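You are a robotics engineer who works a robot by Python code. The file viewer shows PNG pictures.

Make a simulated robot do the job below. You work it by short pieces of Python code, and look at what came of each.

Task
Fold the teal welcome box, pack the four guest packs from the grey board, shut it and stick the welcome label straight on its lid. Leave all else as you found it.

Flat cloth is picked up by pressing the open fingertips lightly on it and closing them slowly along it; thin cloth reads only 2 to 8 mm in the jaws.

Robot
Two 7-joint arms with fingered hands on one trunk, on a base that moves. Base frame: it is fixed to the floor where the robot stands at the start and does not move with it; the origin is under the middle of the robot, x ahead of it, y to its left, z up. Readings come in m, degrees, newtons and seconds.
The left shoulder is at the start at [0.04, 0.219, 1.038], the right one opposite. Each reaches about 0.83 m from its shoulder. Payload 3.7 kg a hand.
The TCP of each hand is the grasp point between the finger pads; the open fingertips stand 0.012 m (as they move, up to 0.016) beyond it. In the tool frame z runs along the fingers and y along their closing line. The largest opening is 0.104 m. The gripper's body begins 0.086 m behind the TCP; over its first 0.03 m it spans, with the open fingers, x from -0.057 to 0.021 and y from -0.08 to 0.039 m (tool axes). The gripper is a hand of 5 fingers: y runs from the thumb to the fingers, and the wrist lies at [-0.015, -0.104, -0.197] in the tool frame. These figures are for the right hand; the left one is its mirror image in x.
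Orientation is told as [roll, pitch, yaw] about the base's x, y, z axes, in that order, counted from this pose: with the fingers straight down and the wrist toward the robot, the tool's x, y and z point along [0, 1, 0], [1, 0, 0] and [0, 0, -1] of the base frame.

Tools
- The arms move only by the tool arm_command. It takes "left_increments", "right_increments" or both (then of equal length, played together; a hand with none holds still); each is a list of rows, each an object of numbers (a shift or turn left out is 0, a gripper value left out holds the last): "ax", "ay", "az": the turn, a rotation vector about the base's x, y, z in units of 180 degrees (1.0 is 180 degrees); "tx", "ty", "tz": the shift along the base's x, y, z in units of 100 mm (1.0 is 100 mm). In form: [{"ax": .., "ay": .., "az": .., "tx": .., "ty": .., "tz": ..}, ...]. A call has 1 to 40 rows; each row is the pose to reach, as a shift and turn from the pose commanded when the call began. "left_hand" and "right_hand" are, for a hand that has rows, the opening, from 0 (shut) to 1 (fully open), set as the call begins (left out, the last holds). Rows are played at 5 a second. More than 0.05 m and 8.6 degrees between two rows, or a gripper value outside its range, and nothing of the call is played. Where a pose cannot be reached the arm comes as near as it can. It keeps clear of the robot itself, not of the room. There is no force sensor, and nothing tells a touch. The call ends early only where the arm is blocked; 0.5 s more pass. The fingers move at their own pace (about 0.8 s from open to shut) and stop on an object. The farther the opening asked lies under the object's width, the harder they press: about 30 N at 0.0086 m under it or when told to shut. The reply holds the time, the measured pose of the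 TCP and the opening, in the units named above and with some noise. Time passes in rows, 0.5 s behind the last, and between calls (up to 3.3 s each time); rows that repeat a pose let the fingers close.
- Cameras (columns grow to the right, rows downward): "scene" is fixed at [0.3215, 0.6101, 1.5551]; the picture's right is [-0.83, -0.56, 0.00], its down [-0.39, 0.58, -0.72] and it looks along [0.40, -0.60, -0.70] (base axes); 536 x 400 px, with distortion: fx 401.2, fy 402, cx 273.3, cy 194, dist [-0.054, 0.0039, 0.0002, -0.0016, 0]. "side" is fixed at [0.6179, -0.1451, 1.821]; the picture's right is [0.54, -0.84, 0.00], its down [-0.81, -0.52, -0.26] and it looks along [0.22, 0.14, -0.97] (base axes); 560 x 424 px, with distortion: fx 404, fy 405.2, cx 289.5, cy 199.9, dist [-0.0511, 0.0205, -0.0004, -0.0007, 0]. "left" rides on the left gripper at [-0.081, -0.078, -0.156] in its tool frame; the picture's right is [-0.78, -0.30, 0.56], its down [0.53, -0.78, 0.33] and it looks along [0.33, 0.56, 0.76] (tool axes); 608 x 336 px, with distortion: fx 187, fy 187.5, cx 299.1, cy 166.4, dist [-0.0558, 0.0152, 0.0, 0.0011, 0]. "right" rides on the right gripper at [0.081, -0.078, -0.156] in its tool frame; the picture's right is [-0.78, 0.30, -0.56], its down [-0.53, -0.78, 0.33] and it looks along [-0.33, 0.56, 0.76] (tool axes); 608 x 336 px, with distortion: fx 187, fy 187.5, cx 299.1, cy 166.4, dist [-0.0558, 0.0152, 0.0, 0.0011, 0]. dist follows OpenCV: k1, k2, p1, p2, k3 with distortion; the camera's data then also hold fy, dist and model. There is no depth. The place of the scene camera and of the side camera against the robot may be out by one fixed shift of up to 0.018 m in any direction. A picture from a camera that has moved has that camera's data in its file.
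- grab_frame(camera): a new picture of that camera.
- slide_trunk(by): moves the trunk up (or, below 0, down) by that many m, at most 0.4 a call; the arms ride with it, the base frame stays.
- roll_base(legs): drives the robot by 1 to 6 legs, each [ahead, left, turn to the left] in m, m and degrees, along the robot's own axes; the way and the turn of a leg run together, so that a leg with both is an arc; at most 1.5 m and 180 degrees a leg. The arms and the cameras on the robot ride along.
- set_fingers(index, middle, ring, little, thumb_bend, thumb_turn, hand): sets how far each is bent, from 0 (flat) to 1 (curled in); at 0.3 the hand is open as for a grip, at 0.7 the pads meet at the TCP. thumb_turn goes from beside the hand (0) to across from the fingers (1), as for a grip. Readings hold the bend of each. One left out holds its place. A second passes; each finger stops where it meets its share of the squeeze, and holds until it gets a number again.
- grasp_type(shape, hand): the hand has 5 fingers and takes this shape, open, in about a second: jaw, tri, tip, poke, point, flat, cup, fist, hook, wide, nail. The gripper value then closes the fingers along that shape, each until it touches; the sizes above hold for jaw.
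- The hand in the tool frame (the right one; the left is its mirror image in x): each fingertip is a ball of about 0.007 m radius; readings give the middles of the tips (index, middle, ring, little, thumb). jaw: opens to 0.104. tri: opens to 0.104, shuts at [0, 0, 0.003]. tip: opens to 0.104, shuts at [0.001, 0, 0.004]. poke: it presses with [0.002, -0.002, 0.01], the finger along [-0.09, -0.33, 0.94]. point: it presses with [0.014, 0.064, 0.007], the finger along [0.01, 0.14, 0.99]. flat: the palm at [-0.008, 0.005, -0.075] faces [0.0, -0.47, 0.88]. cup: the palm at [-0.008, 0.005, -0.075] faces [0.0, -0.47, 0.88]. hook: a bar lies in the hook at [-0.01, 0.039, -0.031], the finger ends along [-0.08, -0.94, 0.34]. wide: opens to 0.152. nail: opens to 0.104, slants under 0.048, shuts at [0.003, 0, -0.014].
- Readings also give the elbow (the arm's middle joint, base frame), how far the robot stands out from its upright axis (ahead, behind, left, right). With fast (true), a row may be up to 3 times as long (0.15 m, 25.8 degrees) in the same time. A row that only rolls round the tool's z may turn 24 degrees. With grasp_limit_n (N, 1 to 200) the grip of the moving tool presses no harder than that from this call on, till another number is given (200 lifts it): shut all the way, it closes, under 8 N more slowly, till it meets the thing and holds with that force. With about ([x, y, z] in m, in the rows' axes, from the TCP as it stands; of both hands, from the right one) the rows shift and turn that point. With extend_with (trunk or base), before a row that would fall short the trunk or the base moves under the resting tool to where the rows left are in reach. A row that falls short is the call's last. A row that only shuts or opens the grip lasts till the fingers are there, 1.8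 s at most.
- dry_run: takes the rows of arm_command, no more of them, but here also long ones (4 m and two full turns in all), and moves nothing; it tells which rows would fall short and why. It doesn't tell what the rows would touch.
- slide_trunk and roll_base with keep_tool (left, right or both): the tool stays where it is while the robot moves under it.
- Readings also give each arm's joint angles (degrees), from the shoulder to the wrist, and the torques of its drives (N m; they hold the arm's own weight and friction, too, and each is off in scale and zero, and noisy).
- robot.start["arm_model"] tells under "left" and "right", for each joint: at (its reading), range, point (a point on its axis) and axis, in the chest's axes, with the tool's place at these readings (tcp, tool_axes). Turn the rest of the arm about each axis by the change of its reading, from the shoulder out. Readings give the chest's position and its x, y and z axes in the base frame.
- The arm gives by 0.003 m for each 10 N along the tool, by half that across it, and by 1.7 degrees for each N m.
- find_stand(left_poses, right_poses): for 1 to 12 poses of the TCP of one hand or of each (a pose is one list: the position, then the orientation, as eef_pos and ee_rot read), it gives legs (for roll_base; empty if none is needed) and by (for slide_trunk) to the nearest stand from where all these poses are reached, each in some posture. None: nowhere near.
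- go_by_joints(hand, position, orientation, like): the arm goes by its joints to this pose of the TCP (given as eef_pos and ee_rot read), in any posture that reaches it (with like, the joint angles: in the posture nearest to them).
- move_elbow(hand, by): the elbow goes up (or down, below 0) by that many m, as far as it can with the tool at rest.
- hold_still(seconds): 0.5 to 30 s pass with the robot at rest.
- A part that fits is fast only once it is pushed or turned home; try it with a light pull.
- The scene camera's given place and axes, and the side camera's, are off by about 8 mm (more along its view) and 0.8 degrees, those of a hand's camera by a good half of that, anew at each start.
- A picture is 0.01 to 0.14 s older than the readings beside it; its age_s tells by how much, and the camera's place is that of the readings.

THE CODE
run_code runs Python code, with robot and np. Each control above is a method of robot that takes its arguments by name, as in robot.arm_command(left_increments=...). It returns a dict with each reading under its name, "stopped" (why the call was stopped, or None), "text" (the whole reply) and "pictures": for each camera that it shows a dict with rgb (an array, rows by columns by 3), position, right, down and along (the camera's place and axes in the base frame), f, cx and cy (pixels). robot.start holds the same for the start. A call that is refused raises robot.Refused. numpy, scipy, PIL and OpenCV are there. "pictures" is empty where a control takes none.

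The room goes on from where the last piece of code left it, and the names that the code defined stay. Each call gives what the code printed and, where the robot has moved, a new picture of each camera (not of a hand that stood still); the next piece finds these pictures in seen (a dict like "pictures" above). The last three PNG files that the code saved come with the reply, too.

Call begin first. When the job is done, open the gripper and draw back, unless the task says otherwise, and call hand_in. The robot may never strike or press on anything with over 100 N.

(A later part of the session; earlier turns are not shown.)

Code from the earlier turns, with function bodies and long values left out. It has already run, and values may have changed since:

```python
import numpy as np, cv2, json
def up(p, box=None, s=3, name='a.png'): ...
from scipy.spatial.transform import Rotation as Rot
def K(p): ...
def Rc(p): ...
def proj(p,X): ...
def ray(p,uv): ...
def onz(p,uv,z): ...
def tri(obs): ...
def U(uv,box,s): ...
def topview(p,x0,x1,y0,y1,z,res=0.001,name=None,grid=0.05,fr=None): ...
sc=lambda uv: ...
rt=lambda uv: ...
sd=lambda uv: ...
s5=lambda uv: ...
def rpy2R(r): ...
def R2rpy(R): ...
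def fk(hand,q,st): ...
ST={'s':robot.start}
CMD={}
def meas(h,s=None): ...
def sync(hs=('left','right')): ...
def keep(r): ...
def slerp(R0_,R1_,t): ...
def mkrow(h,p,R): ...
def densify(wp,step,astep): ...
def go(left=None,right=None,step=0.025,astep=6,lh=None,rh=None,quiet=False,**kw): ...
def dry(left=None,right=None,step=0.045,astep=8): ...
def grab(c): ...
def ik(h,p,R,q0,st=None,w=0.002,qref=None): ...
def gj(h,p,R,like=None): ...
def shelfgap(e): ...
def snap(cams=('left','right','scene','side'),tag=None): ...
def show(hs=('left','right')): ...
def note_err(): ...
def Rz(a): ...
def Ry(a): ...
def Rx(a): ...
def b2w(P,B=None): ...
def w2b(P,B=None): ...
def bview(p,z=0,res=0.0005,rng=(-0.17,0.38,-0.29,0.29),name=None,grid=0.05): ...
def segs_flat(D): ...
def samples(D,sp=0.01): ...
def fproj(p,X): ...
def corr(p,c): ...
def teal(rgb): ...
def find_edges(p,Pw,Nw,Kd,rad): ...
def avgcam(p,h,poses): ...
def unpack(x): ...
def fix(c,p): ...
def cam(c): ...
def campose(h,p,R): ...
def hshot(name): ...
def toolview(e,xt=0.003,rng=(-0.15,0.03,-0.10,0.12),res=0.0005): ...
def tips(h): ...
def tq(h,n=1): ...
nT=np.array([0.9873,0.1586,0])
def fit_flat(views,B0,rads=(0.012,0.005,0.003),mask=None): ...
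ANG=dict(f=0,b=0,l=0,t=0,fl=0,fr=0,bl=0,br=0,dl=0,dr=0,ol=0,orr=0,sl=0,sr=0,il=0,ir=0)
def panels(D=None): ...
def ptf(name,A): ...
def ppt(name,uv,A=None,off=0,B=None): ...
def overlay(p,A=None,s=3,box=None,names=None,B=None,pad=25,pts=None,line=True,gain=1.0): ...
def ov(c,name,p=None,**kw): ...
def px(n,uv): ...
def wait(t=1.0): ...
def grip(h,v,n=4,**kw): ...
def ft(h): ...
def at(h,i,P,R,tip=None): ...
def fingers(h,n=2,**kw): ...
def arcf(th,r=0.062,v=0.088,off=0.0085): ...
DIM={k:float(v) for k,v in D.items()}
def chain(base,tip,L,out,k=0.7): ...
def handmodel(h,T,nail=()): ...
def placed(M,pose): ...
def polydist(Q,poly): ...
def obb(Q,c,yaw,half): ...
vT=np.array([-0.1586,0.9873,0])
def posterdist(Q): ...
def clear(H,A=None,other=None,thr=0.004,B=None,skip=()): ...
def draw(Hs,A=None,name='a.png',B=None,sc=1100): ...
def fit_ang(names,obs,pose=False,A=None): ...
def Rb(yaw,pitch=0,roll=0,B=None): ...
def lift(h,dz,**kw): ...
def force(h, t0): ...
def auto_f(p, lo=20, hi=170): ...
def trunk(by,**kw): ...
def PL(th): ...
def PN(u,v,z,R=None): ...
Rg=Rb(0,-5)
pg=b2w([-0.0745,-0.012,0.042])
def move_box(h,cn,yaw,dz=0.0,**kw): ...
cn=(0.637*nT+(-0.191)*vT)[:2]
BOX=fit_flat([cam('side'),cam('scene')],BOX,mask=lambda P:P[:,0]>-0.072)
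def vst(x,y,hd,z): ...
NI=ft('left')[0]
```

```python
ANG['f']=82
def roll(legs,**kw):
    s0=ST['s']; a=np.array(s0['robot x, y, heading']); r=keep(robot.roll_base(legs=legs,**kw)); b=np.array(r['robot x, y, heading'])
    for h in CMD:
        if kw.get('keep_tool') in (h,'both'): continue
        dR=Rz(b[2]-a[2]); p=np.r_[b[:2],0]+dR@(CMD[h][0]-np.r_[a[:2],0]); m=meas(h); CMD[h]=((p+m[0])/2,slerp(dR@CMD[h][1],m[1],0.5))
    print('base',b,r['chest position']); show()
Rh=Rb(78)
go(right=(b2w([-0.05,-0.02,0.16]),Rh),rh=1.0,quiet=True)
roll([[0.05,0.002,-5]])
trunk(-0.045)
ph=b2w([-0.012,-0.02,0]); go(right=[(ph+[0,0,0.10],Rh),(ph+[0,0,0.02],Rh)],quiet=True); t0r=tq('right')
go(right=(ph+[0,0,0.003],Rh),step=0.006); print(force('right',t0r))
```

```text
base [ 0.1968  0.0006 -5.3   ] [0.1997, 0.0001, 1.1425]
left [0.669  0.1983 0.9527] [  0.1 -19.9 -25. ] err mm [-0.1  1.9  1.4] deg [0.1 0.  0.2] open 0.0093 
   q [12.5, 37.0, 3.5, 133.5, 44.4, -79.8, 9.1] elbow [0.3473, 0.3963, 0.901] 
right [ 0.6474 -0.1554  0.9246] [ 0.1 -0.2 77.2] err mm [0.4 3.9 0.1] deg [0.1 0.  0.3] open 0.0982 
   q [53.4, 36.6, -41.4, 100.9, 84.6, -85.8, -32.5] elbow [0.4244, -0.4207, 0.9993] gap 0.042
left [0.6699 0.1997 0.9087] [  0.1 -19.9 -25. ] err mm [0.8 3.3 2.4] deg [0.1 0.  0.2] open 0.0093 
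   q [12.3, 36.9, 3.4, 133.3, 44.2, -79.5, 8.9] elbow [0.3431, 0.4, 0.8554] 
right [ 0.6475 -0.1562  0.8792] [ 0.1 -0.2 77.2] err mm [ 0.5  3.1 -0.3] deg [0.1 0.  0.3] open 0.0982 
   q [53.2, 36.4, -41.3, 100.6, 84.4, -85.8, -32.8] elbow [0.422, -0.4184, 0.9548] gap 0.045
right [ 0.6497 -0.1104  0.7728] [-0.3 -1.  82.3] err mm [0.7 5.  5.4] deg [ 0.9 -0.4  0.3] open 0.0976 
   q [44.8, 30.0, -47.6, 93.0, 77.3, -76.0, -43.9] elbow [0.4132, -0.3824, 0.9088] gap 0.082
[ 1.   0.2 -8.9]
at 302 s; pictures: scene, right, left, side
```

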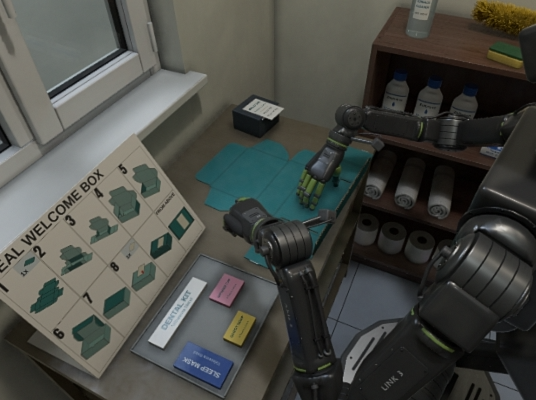

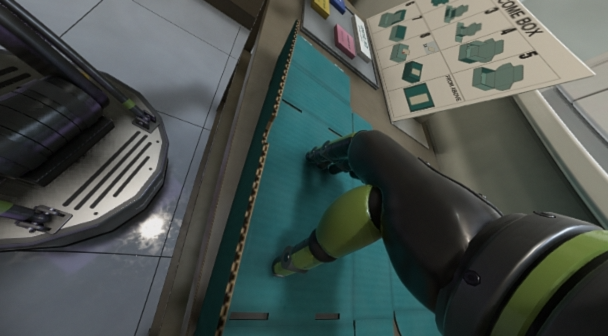

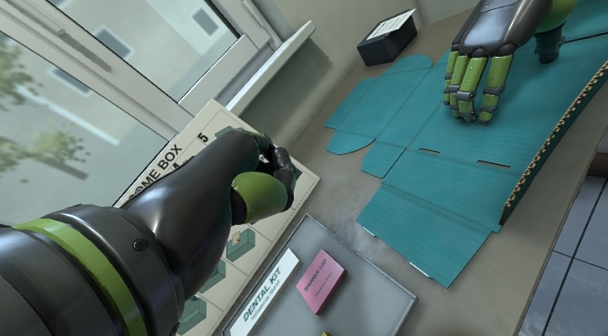

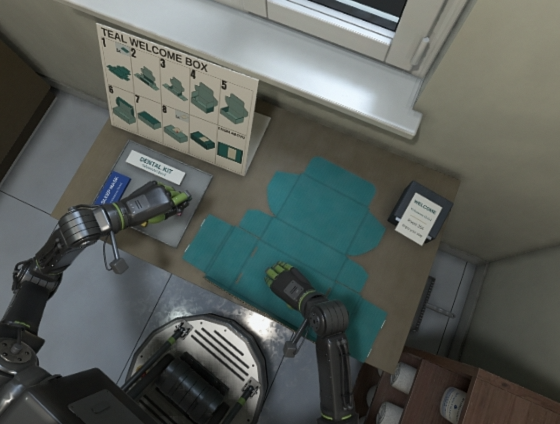

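```python
def adj(h,k=0.4):
    p,R=meas(h); CMD[h]=(CMD[h][0]+k*(p-CMD[h][0]),slerp(CMD[h][1],R,k*0.5))
def gof(**kw):
    r=go(**kw)
    for h in('left','right'):
        if kw.get(h) is not None: adj(h)
    return r
CMD['right']=(CMD['right'][0]+[0.0005,0.004,0],CMD['right'][1]); CMD['left']=(CMD['left'][0]+[0.0004,0.0026,0.0015],CMD['left'][1])
NI=ft('left')[0].copy(); ML=handmodel('left',ft('left'),nail=(0,)); HR=placed(handmodel('right',ft('right')),meas('right'))
RN=Rb(5,0)
def PI(u,v,z,R=None): return at('left',0,b2w([u,v,z]),RN if R is None else R,NI)
path=[PI(0.15,0.19,0.13,Rb(-10,-10)),PI(0.25,0.14,0.06),PI(0.288,0.138,0.025)]
for ps in path+[PI(0.288,0.138,0.005)]: print(clear(placed(ML,ps),other=HR,thr=0.015))
dry(left=path+[PI(0.288,0.138,0.0)])
```

```text
{}
{}
{}
{'idxT:dl': 10.7, 'mid1:dl': 14.7, 'mid2:dl': 11.1, 'th2:dl': 14.6, 'thT:dl': 14.6, 'idx2:table': 2.7, 'idxT:table': 0.2, 'mid1:table': 7.6, 'mid2:table': 7.6, 'rng1:table': 14.4, 'rng2:table': 14.4}
every row is in reach
left fingertips at the last pose, as now bent (base frame): [[0.936, 0.063, 0.764], [0.903, 0.068, 0.797], [0.898, 0.083, 0.806], [0.895, 0.095, 0.812], [0.947, 0.053, 0.784]]
at 303 s; pictures: scene, right, side
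```

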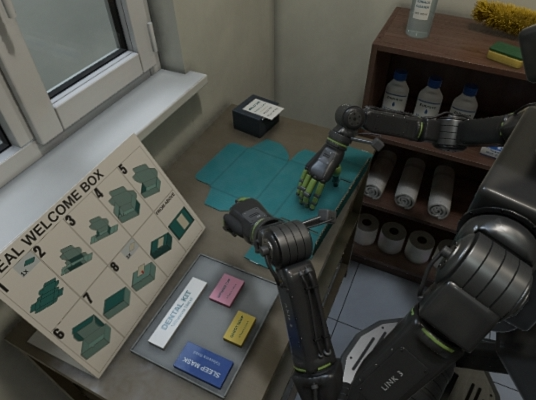

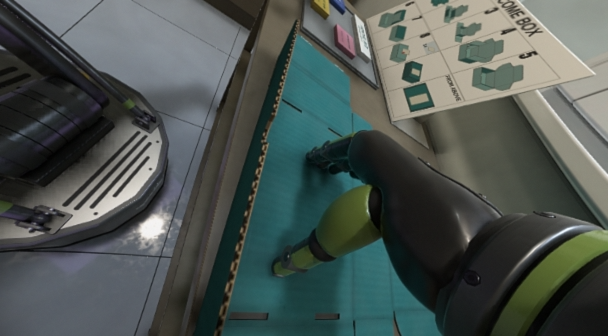

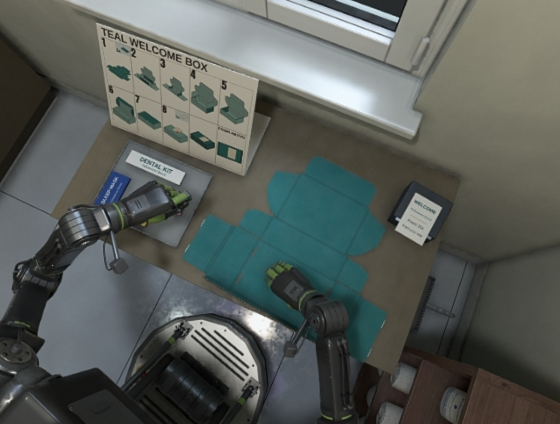

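```python
gof(left=path); gof(left=PI(0.288,0.138,0.012),quiet=True); t0=tq('left')
for z in(0.007,0.005,0.003,0.001,-0.001):
    go(left=PI(0.288,0.138,z),quiet=True); F=force('left',t0); print(z,w2b(tips('left')[0]),F,tq('left'),ft('left')[0])
    if F[2]<-2.2: break
ov('left','a.png',box=(180,60,420,260),pts=[tips('left')[0]]);
```

```text
left [0.91   0.0604 0.774 ] [ 0.  -0.1  9.2] err mm [ 0.6  1.  -0.9] deg [ 0.  -0.1  0.2] open 0.0093 
   q [60.0, 0.7, -33.9, 43.2, 6.7, -67.5, 39.4] elbow [0.5363, 0.1832, 0.953] 
0.007 [0.2875 0.1386 0.0077] [ 0.6 -0.6 -0.8] [15.57 -0.38  0.22  7.17 -0.51  0.75 -0.06] [-0.0007  0.0281 -0.0145]
0.005 [0.2881 0.1385 0.0042] [ 0.2 -0.7 -0.2] [16.21 -0.64  0.45  6.62 -0.43  0.75 -0.11] [-0.0007  0.0281 -0.0145]
0.003 [0.287  0.1396 0.0036] [ 0.2  0.4 -0.5] [16.16  0.51  0.65  6.06 -0.46  0.6  -0.06] [-0.0007  0.0281 -0.0145]
0.001 [0.288  0.1382 0.0033] [ 1.8 -1.3 -3.7] [14.6  -0.45  0.24  5.71 -0.19  0.79 -0.02] [-0.0015  0.0275 -0.0148]
a.png left (180, 60, 420, 260) 5.0
at 310 s; pictures: scene, left, side, a.png
```

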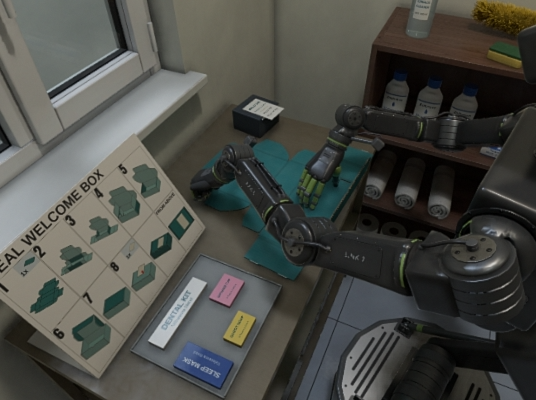

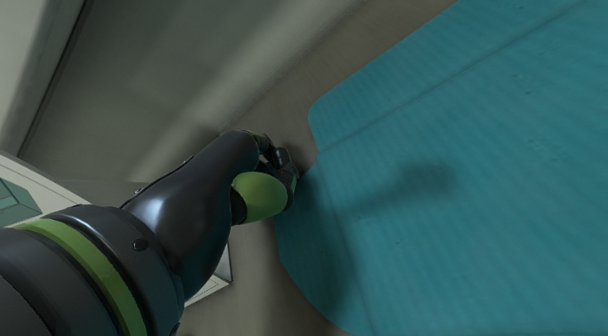

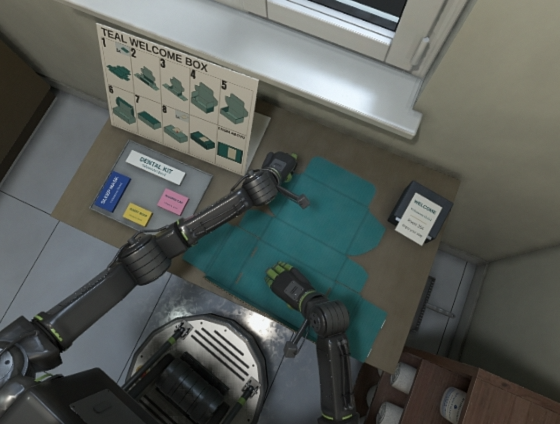

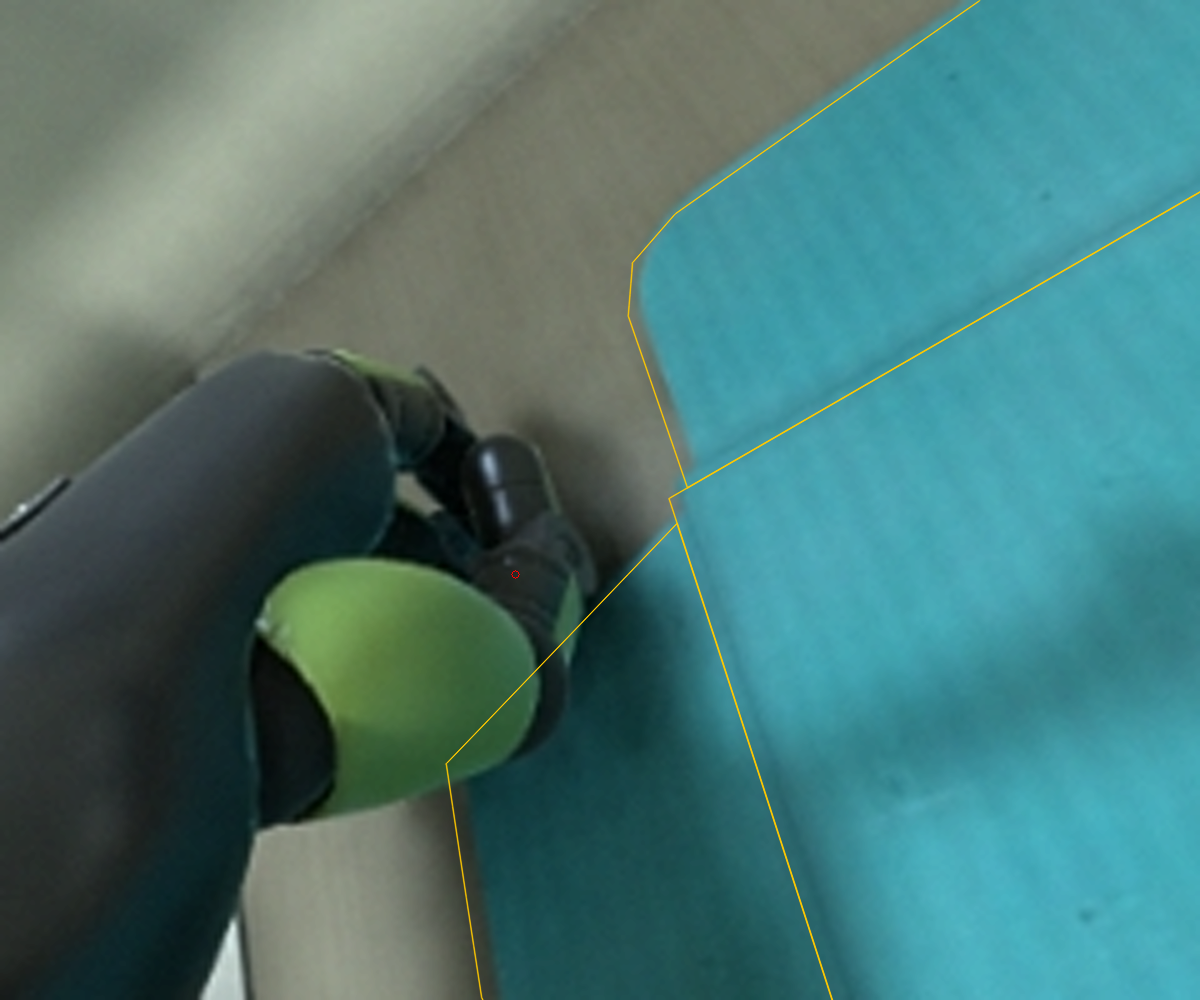

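```python
for u in(0.281,0.277,0.274,0.271):
    go(left=PI(u,0.137,0.0005),step=0.003,quiet=True); print(u,w2b(tips('left')[0]),force('left',t0),tq('left')[3:],ft('left')[0])
def rot_about(pose,hp,axb,th,B=None):
    B=B or BOX; c=b2w(hp,B); Rm=Rot.from_rotvec(Rz(B['yaw'])@np.array(axb,float)*np.radians(th)).as_matrix()
    return (c+Rm@(pose[0]-c),Rm@pose[1])
def PB(th,dr=0): return rot_about(PI(0.271-dr,0.137,0.003),[DIM['a'],0,-0.001],[0,-1,0],th)
go(left=[PB(a) for a in(2,4,6,8,10,12)],step=0.005,quiet=True); print(w2b(tips('left')[0]),force('left',t0),tq('left')[3:],ft('left')[0])
ov('left','a.png',A=dict(ANG,b=12),box=(180,0,608,336)); ov('side','b.png',A=dict(ANG,b=12));
```

```text
0.281 [0.2838 0.1367 0.0023] [-1.6 -0.8 -4.6] [ 4.84  0.08  0.09 -0.14] [-0.0008  0.0297 -0.0139]
0.277 [0.2807 0.1351 0.0023] [-3.   0.2 -4.4] [ 4.89  0.14 -0.22 -0.16] [-0.001   0.0305 -0.0129]
0.274 [0.2794 0.1364 0.0036] [-4.2 -0.6 -3.5] [ 4.73  0.19 -0.29 -0.06] [-0.0014  0.031  -0.0139]
0.271 [0.2776 0.1381 0.0048] [-6.2  0.4 -4.1] [ 4.95  0.31 -0.74 -0.2 ] [-0.0002  0.0322 -0.0144]
[0.2706 0.1381 0.0441] [-1.3 -1.3 -2.3] [ 6.71 -0.06  0.48 -0.07] [-0.0015  0.0324 -0.0132]
a.png left (180, 0, 608, 336) 2.8
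b.png side (157, 125, 413, 387) 3.8
at 316 s; pictures: scene, right, left, side, a.png, b.png
```

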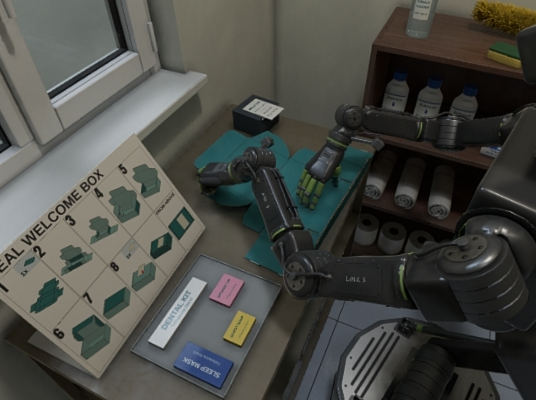

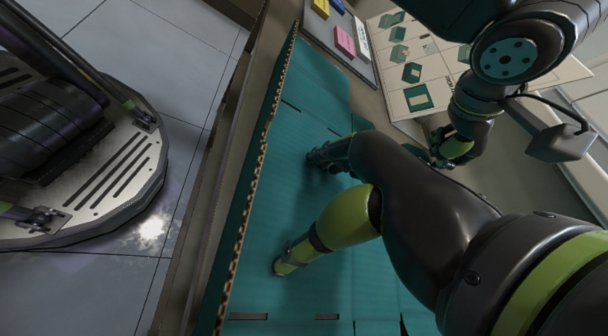

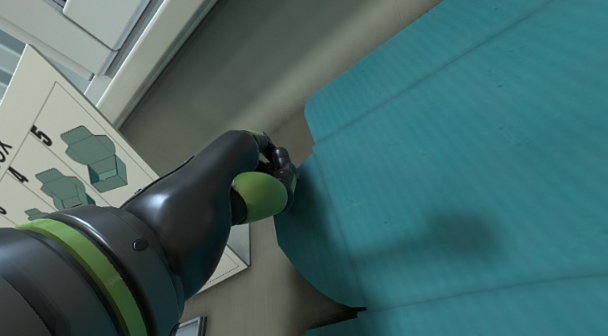

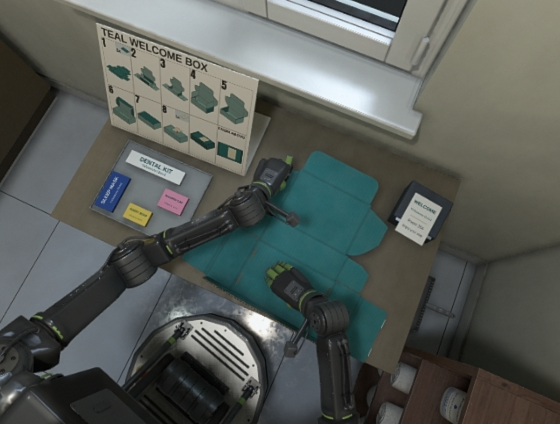

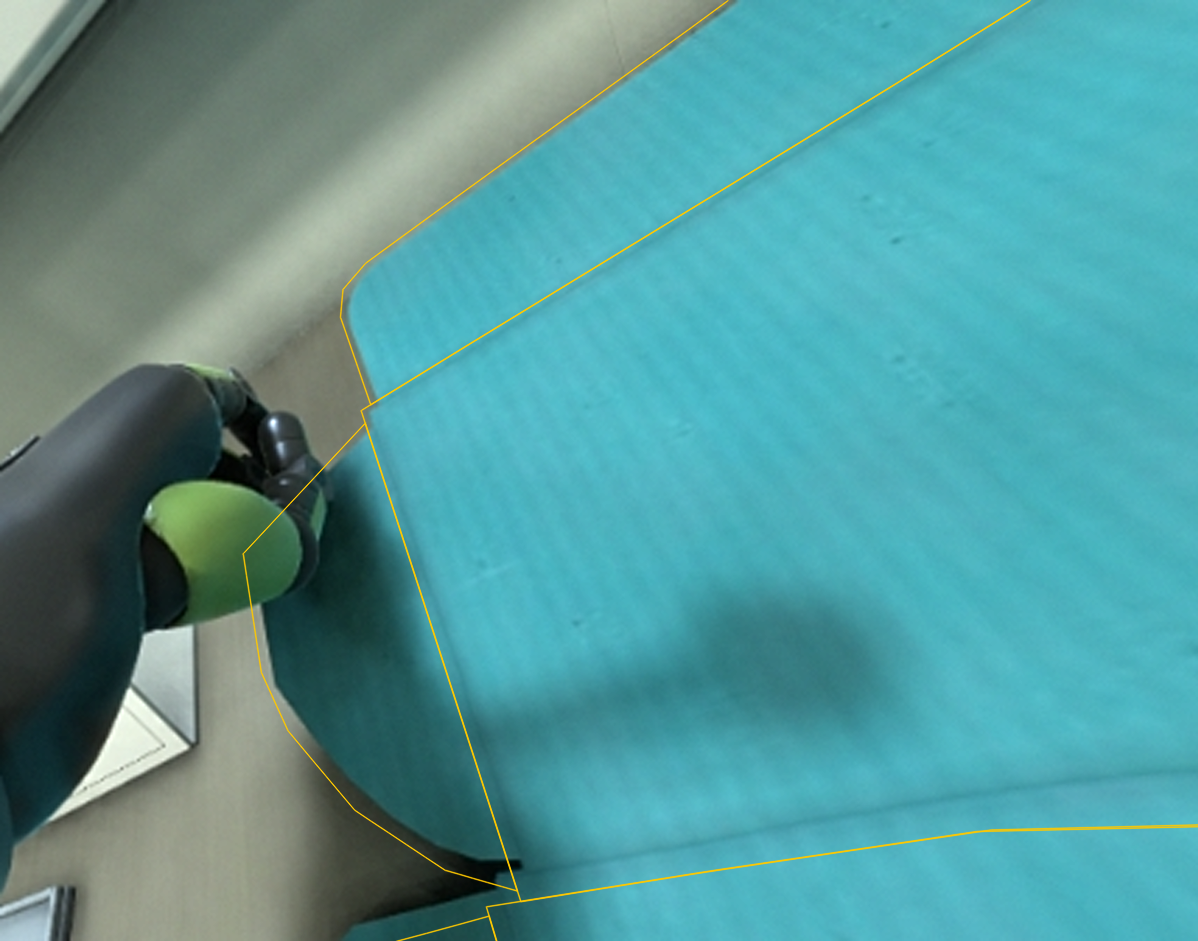

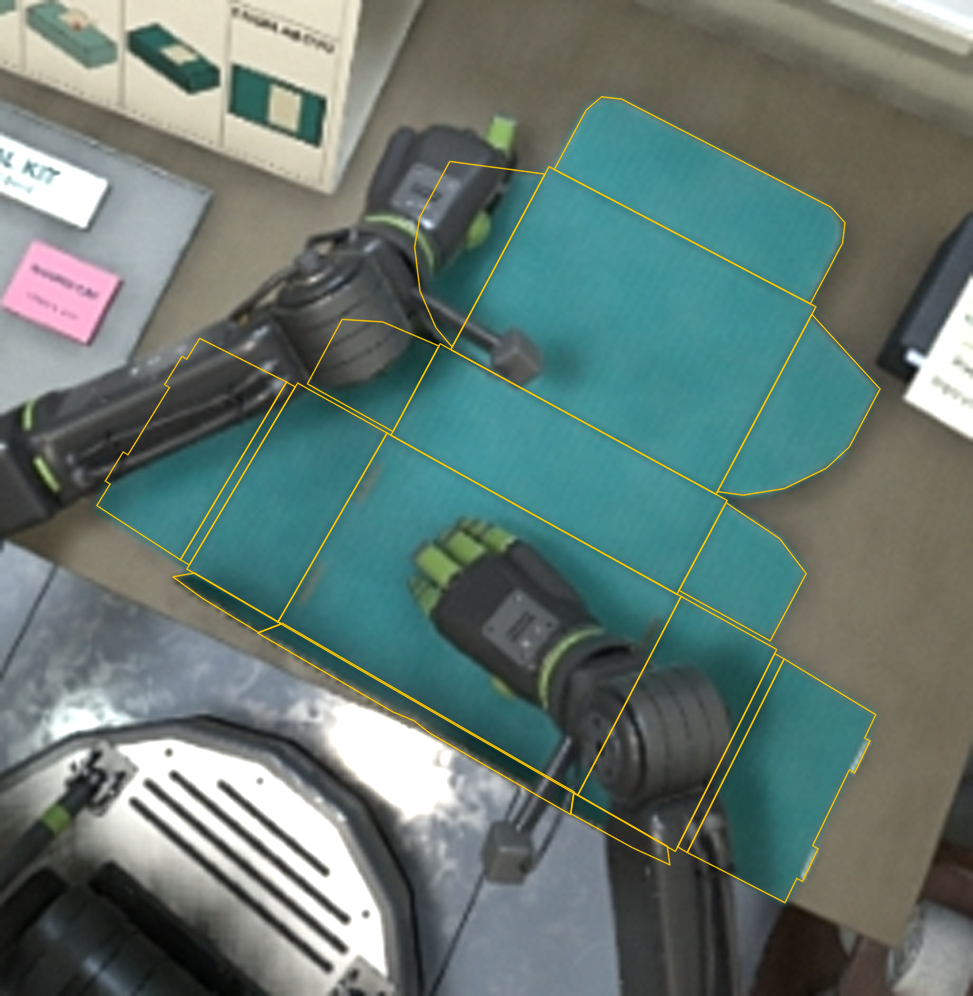

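```python
def armmodel(h,q=None,st=None):
    st=st or ST['s']; t,R,pts,_=fk(h,ST['s'][h+'_joint angles'] if q is None else q,st)
    S=[np.r_[pts[3],0.07]]; n=['elbow']
    for a in np.linspace(0,1,12): S.append(np.r_[pts[4]+(pts[5]-pts[4])*a,0.042]); n.append('fore')
    return np.array(S),np.array(n)
def armclear(h,A=None,q=None,thr=0.03): return clear(armmodel(h,q),A,thr=thr)
for a in(24,36,44,50):
    go(left=[PB(b_,dr=min(0.003,(b_-12)*0.00015)) for b_ in np.arange(a-(10 if a<40 else 6),a+1,2) if b_>12],step=0.008,quiet=True)
    HL=placed(ML,CMD['left']); print(a,w2b(tips('left')[0]),ft('left')[0],ST['s']['left_joint angles'],armclear('left'),clear(HL,dict(ANG,b=a-5,l=7),HR,thr=-0.005))
    if min(list(armclear('left').values())+[99])<15: break
ov('left','a.png',A=dict(ANG,b=a-6,l=9),box=(180,0,608,336)); ov('scene','b.png',A=dict(ANG,b=a-6,l=9));
```

```text
24 [0.2503 0.139  0.082 ] [-0.0004  0.0276 -0.0137] [43.9, 9.6, -39.4, 79.6, -12.7, -68.4, 54.4] {} {}
36 [0.2276 0.1374 0.1156] [-0.0004  0.0276 -0.0137] [38.8, 11.9, -41.3, 89.4, -24.7, -66.6, 60.5] {} {}
44 [0.2104 0.1379 0.1363] [-0.0004  0.0276 -0.0137] [35.9, 13.7, -43.8, 94.3, -33.9, -65.3, 66.2] {} {}
50 [0.1951 0.1385 0.1512] [-0.0004  0.0276 -0.0137] [33.4, 14.5, -44.8, 97.5, -41.3, -64.4, 69.9] {} {}
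a.png left (180, 0, 608, 336) 2.8
b.png scene (190, 66, 397, 305) 4.2
at 322 s; pictures: scene, right, left, side, a.png, b.png
```

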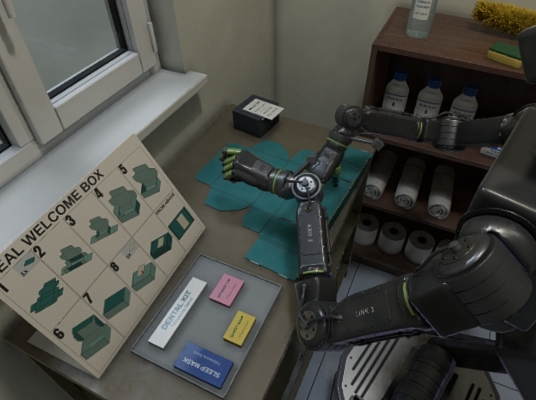

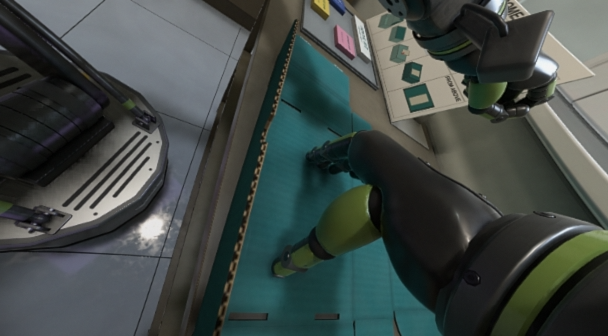

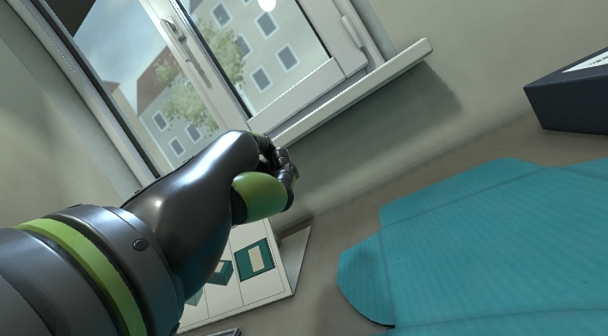

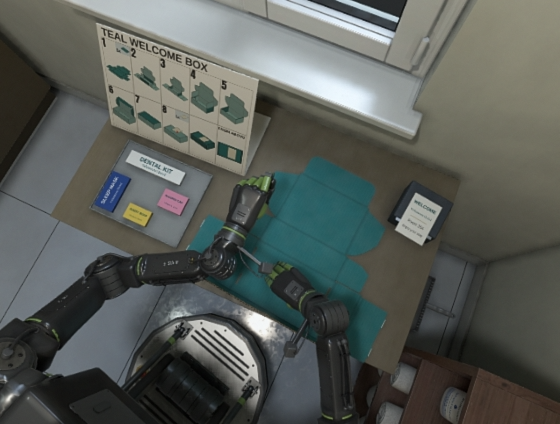

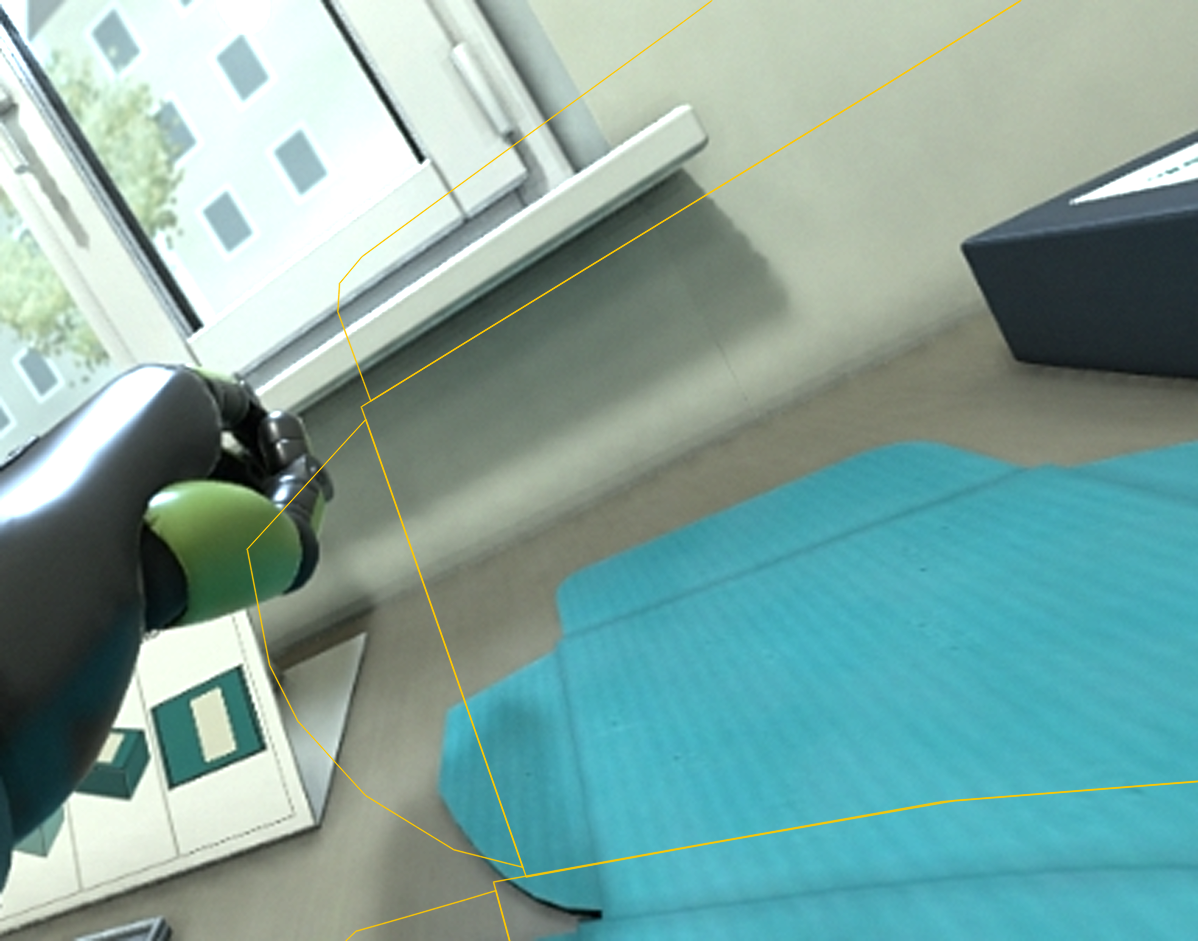

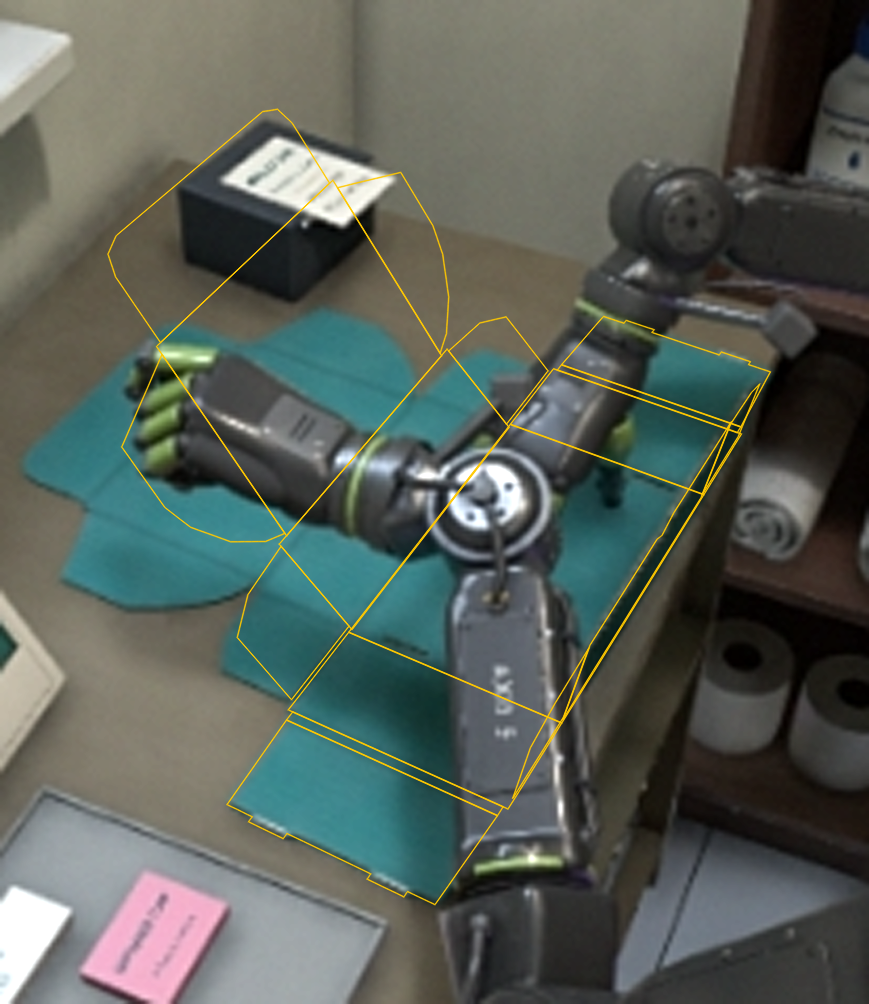

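```python
BOX=fit_flat([cam('side'),cam('scene')],BOX,mask=lambda P:(P[:,0]>-0.072)&(P[:,0]<0.075))
ov('left','a.png',box=(300,120,608,336)); ov('side','b.png');
```

```text
fit [ 0.659  -0.0949  4.1217] [30, 21] rms 0.27
a.png left (300, 120, 608, 336) 3.9
b.png side (156, 131, 411, 387) 3.9
at 322 s; pictures: a.png, b.png
```

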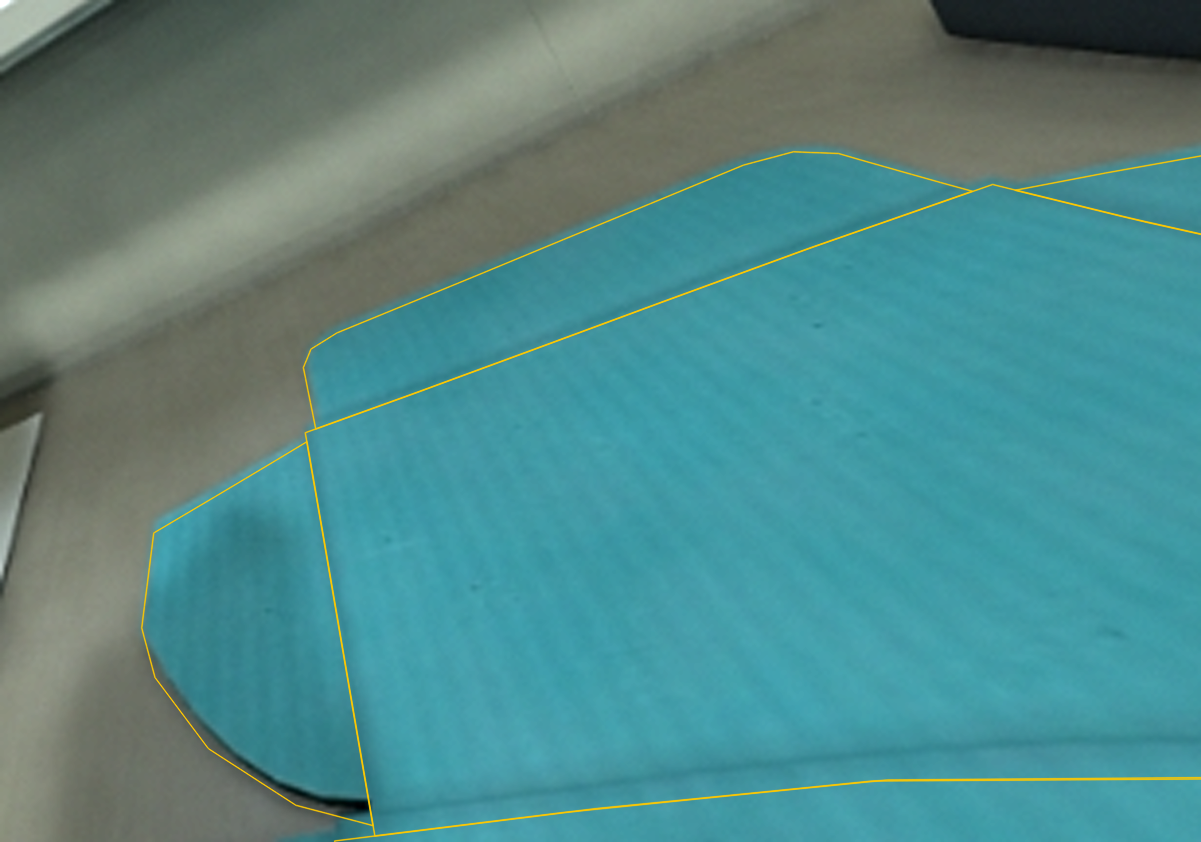

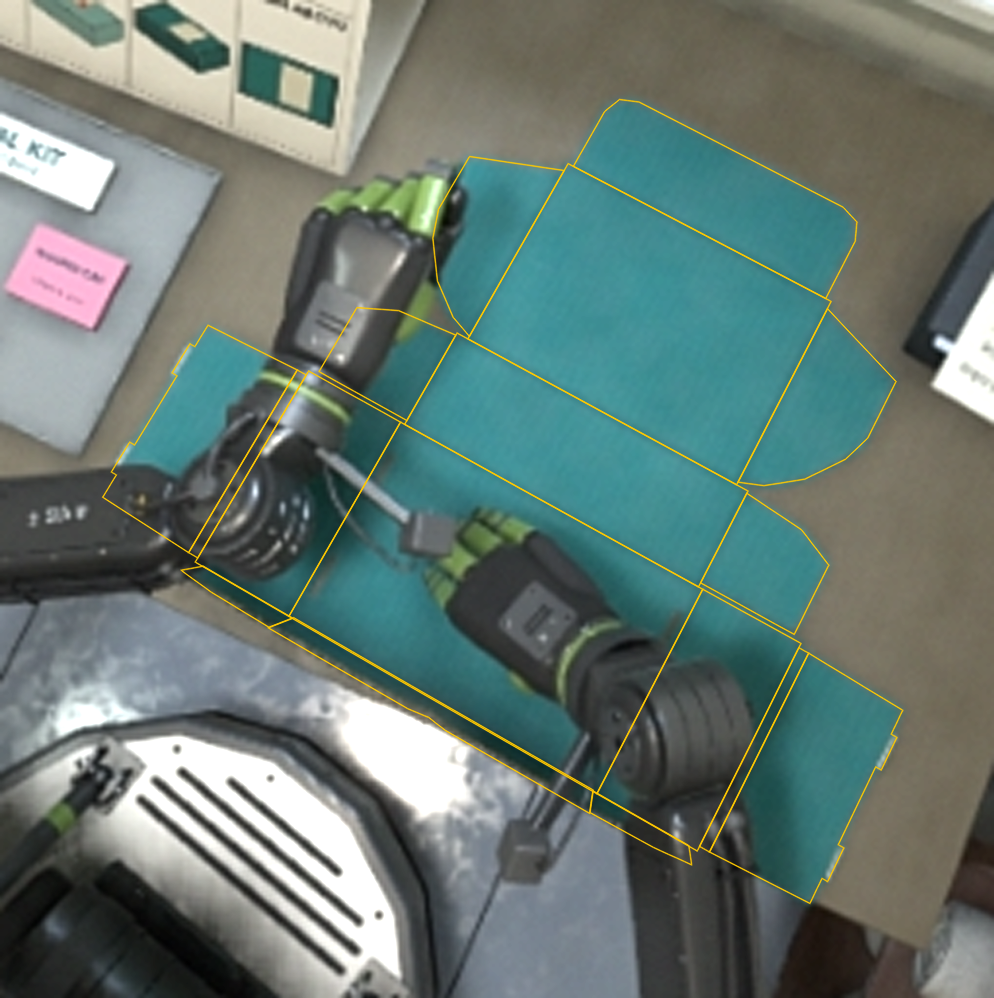

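```python
RN=Rb(12,2)
gof(left=[PI(0.25,0.135,0.08,Rb(10,-15)),PI(0.293,0.131,0.03),PI(0.293,0.131,0.012)],quiet=True); t0=tq('left')
ov('left','c.png',box=(180,0,608,336))
for z in(0.005,0.003,0.001,-0.001):
    go(left=PI(0.293,0.131,z),quiet=True); F=force('left',t0); print(z,w2b(tips('left')[0]),F,ft('left')[0])
    if F[2]<-2.0: break
for u in(0.284,0.279,0.275):
    go(left=PI(u,0.129,z),step=0.003,quiet=True); print(u,w2b(tips('left')[0]),force('left',t0),tq('left')[3:],ft('left')[0])
def PB(th,r0=0.275-0.0731):
    r=r0-np.interp(th,[0,10,25,45,90],[0,0.002,0.007,0.011,0.014]); t=np.radians(th)
    return PI(0.0731+r*np.cos(t),0.129,0.002+r*np.sin(t),Rb(12,np.interp(th,[0,22,90],[2,2,-45])))
for a in(6,12,16,20,24,28):
    go(left=[PB(b_) for b_ in np.arange(a-4,a+1,2)],step=0.005,quiet=True); print(a,w2b(tips('left')[0]),tq('left')[3:],ft('left')[0])
    if ft('left')[0][1]<0.029: print('unloaded'); break
ov('left','a.png',A=dict(ANG,b=a),box=(180,0,608,336)); ov('scene','b.png',A=dict(ANG,b=a));
```

```text
c.png left (180, 0, 608, 336) 2.8
0.005 [0.2924 0.1304 0.0046] [-1.4  0.4  1.1] [-0.0004  0.0276 -0.0137]
0.003 [0.2929 0.1311 0.0036] [-0.9 -0.4  0.9] [-0.0004  0.0276 -0.0137]
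0.001 [0.2926 0.1305 0.0017] [-2.   0.7  0.2] [-0.0004  0.0276 -0.0137]
-0.001 [0.2927 0.1297 0.0032] [-2.7  0.6 -2.6] [-0.0019  0.0279 -0.0148]
0.284 [0.2847 0.1306 0.0042] [-4.   0.2 -3.8] [ 4.21  0.14 -0.16 -0.14] [-0.0008  0.0283 -0.0154]
0.279 [0.2812 0.1286 0.0039] [-5.1  0.2 -4. ] [ 3.44  0.34 -0.35 -0.2 ] [-0.0008  0.0283 -0.0154]
0.275 [0.2818 0.1299 0.0026] [-7.1  0.8 -4.8] [ 3.52  0.44 -0.81 -0.15] [-0.0005  0.0326 -0.0136]
6 [0.2779 0.1325 0.0195] [ 6.15  0.18  0.17 -0.09] [-0.0004  0.033  -0.0126]
12 [0.2741 0.1322 0.0407] [ 5.99  0.32  0.19 -0.23] [-0.0004  0.033  -0.0126]
16 [0.2636 0.1287 0.0556] [ 5.   -0.6   0.59 -0.1 ] [-0.0012  0.0279 -0.0136]
unloaded
a.png left (180, 0, 608, 336) 2.8
b.png scene (168, 98, 397, 306) 4.8
at 336 s; pictures: scene, left, side, c.png, a.png, b.png
```

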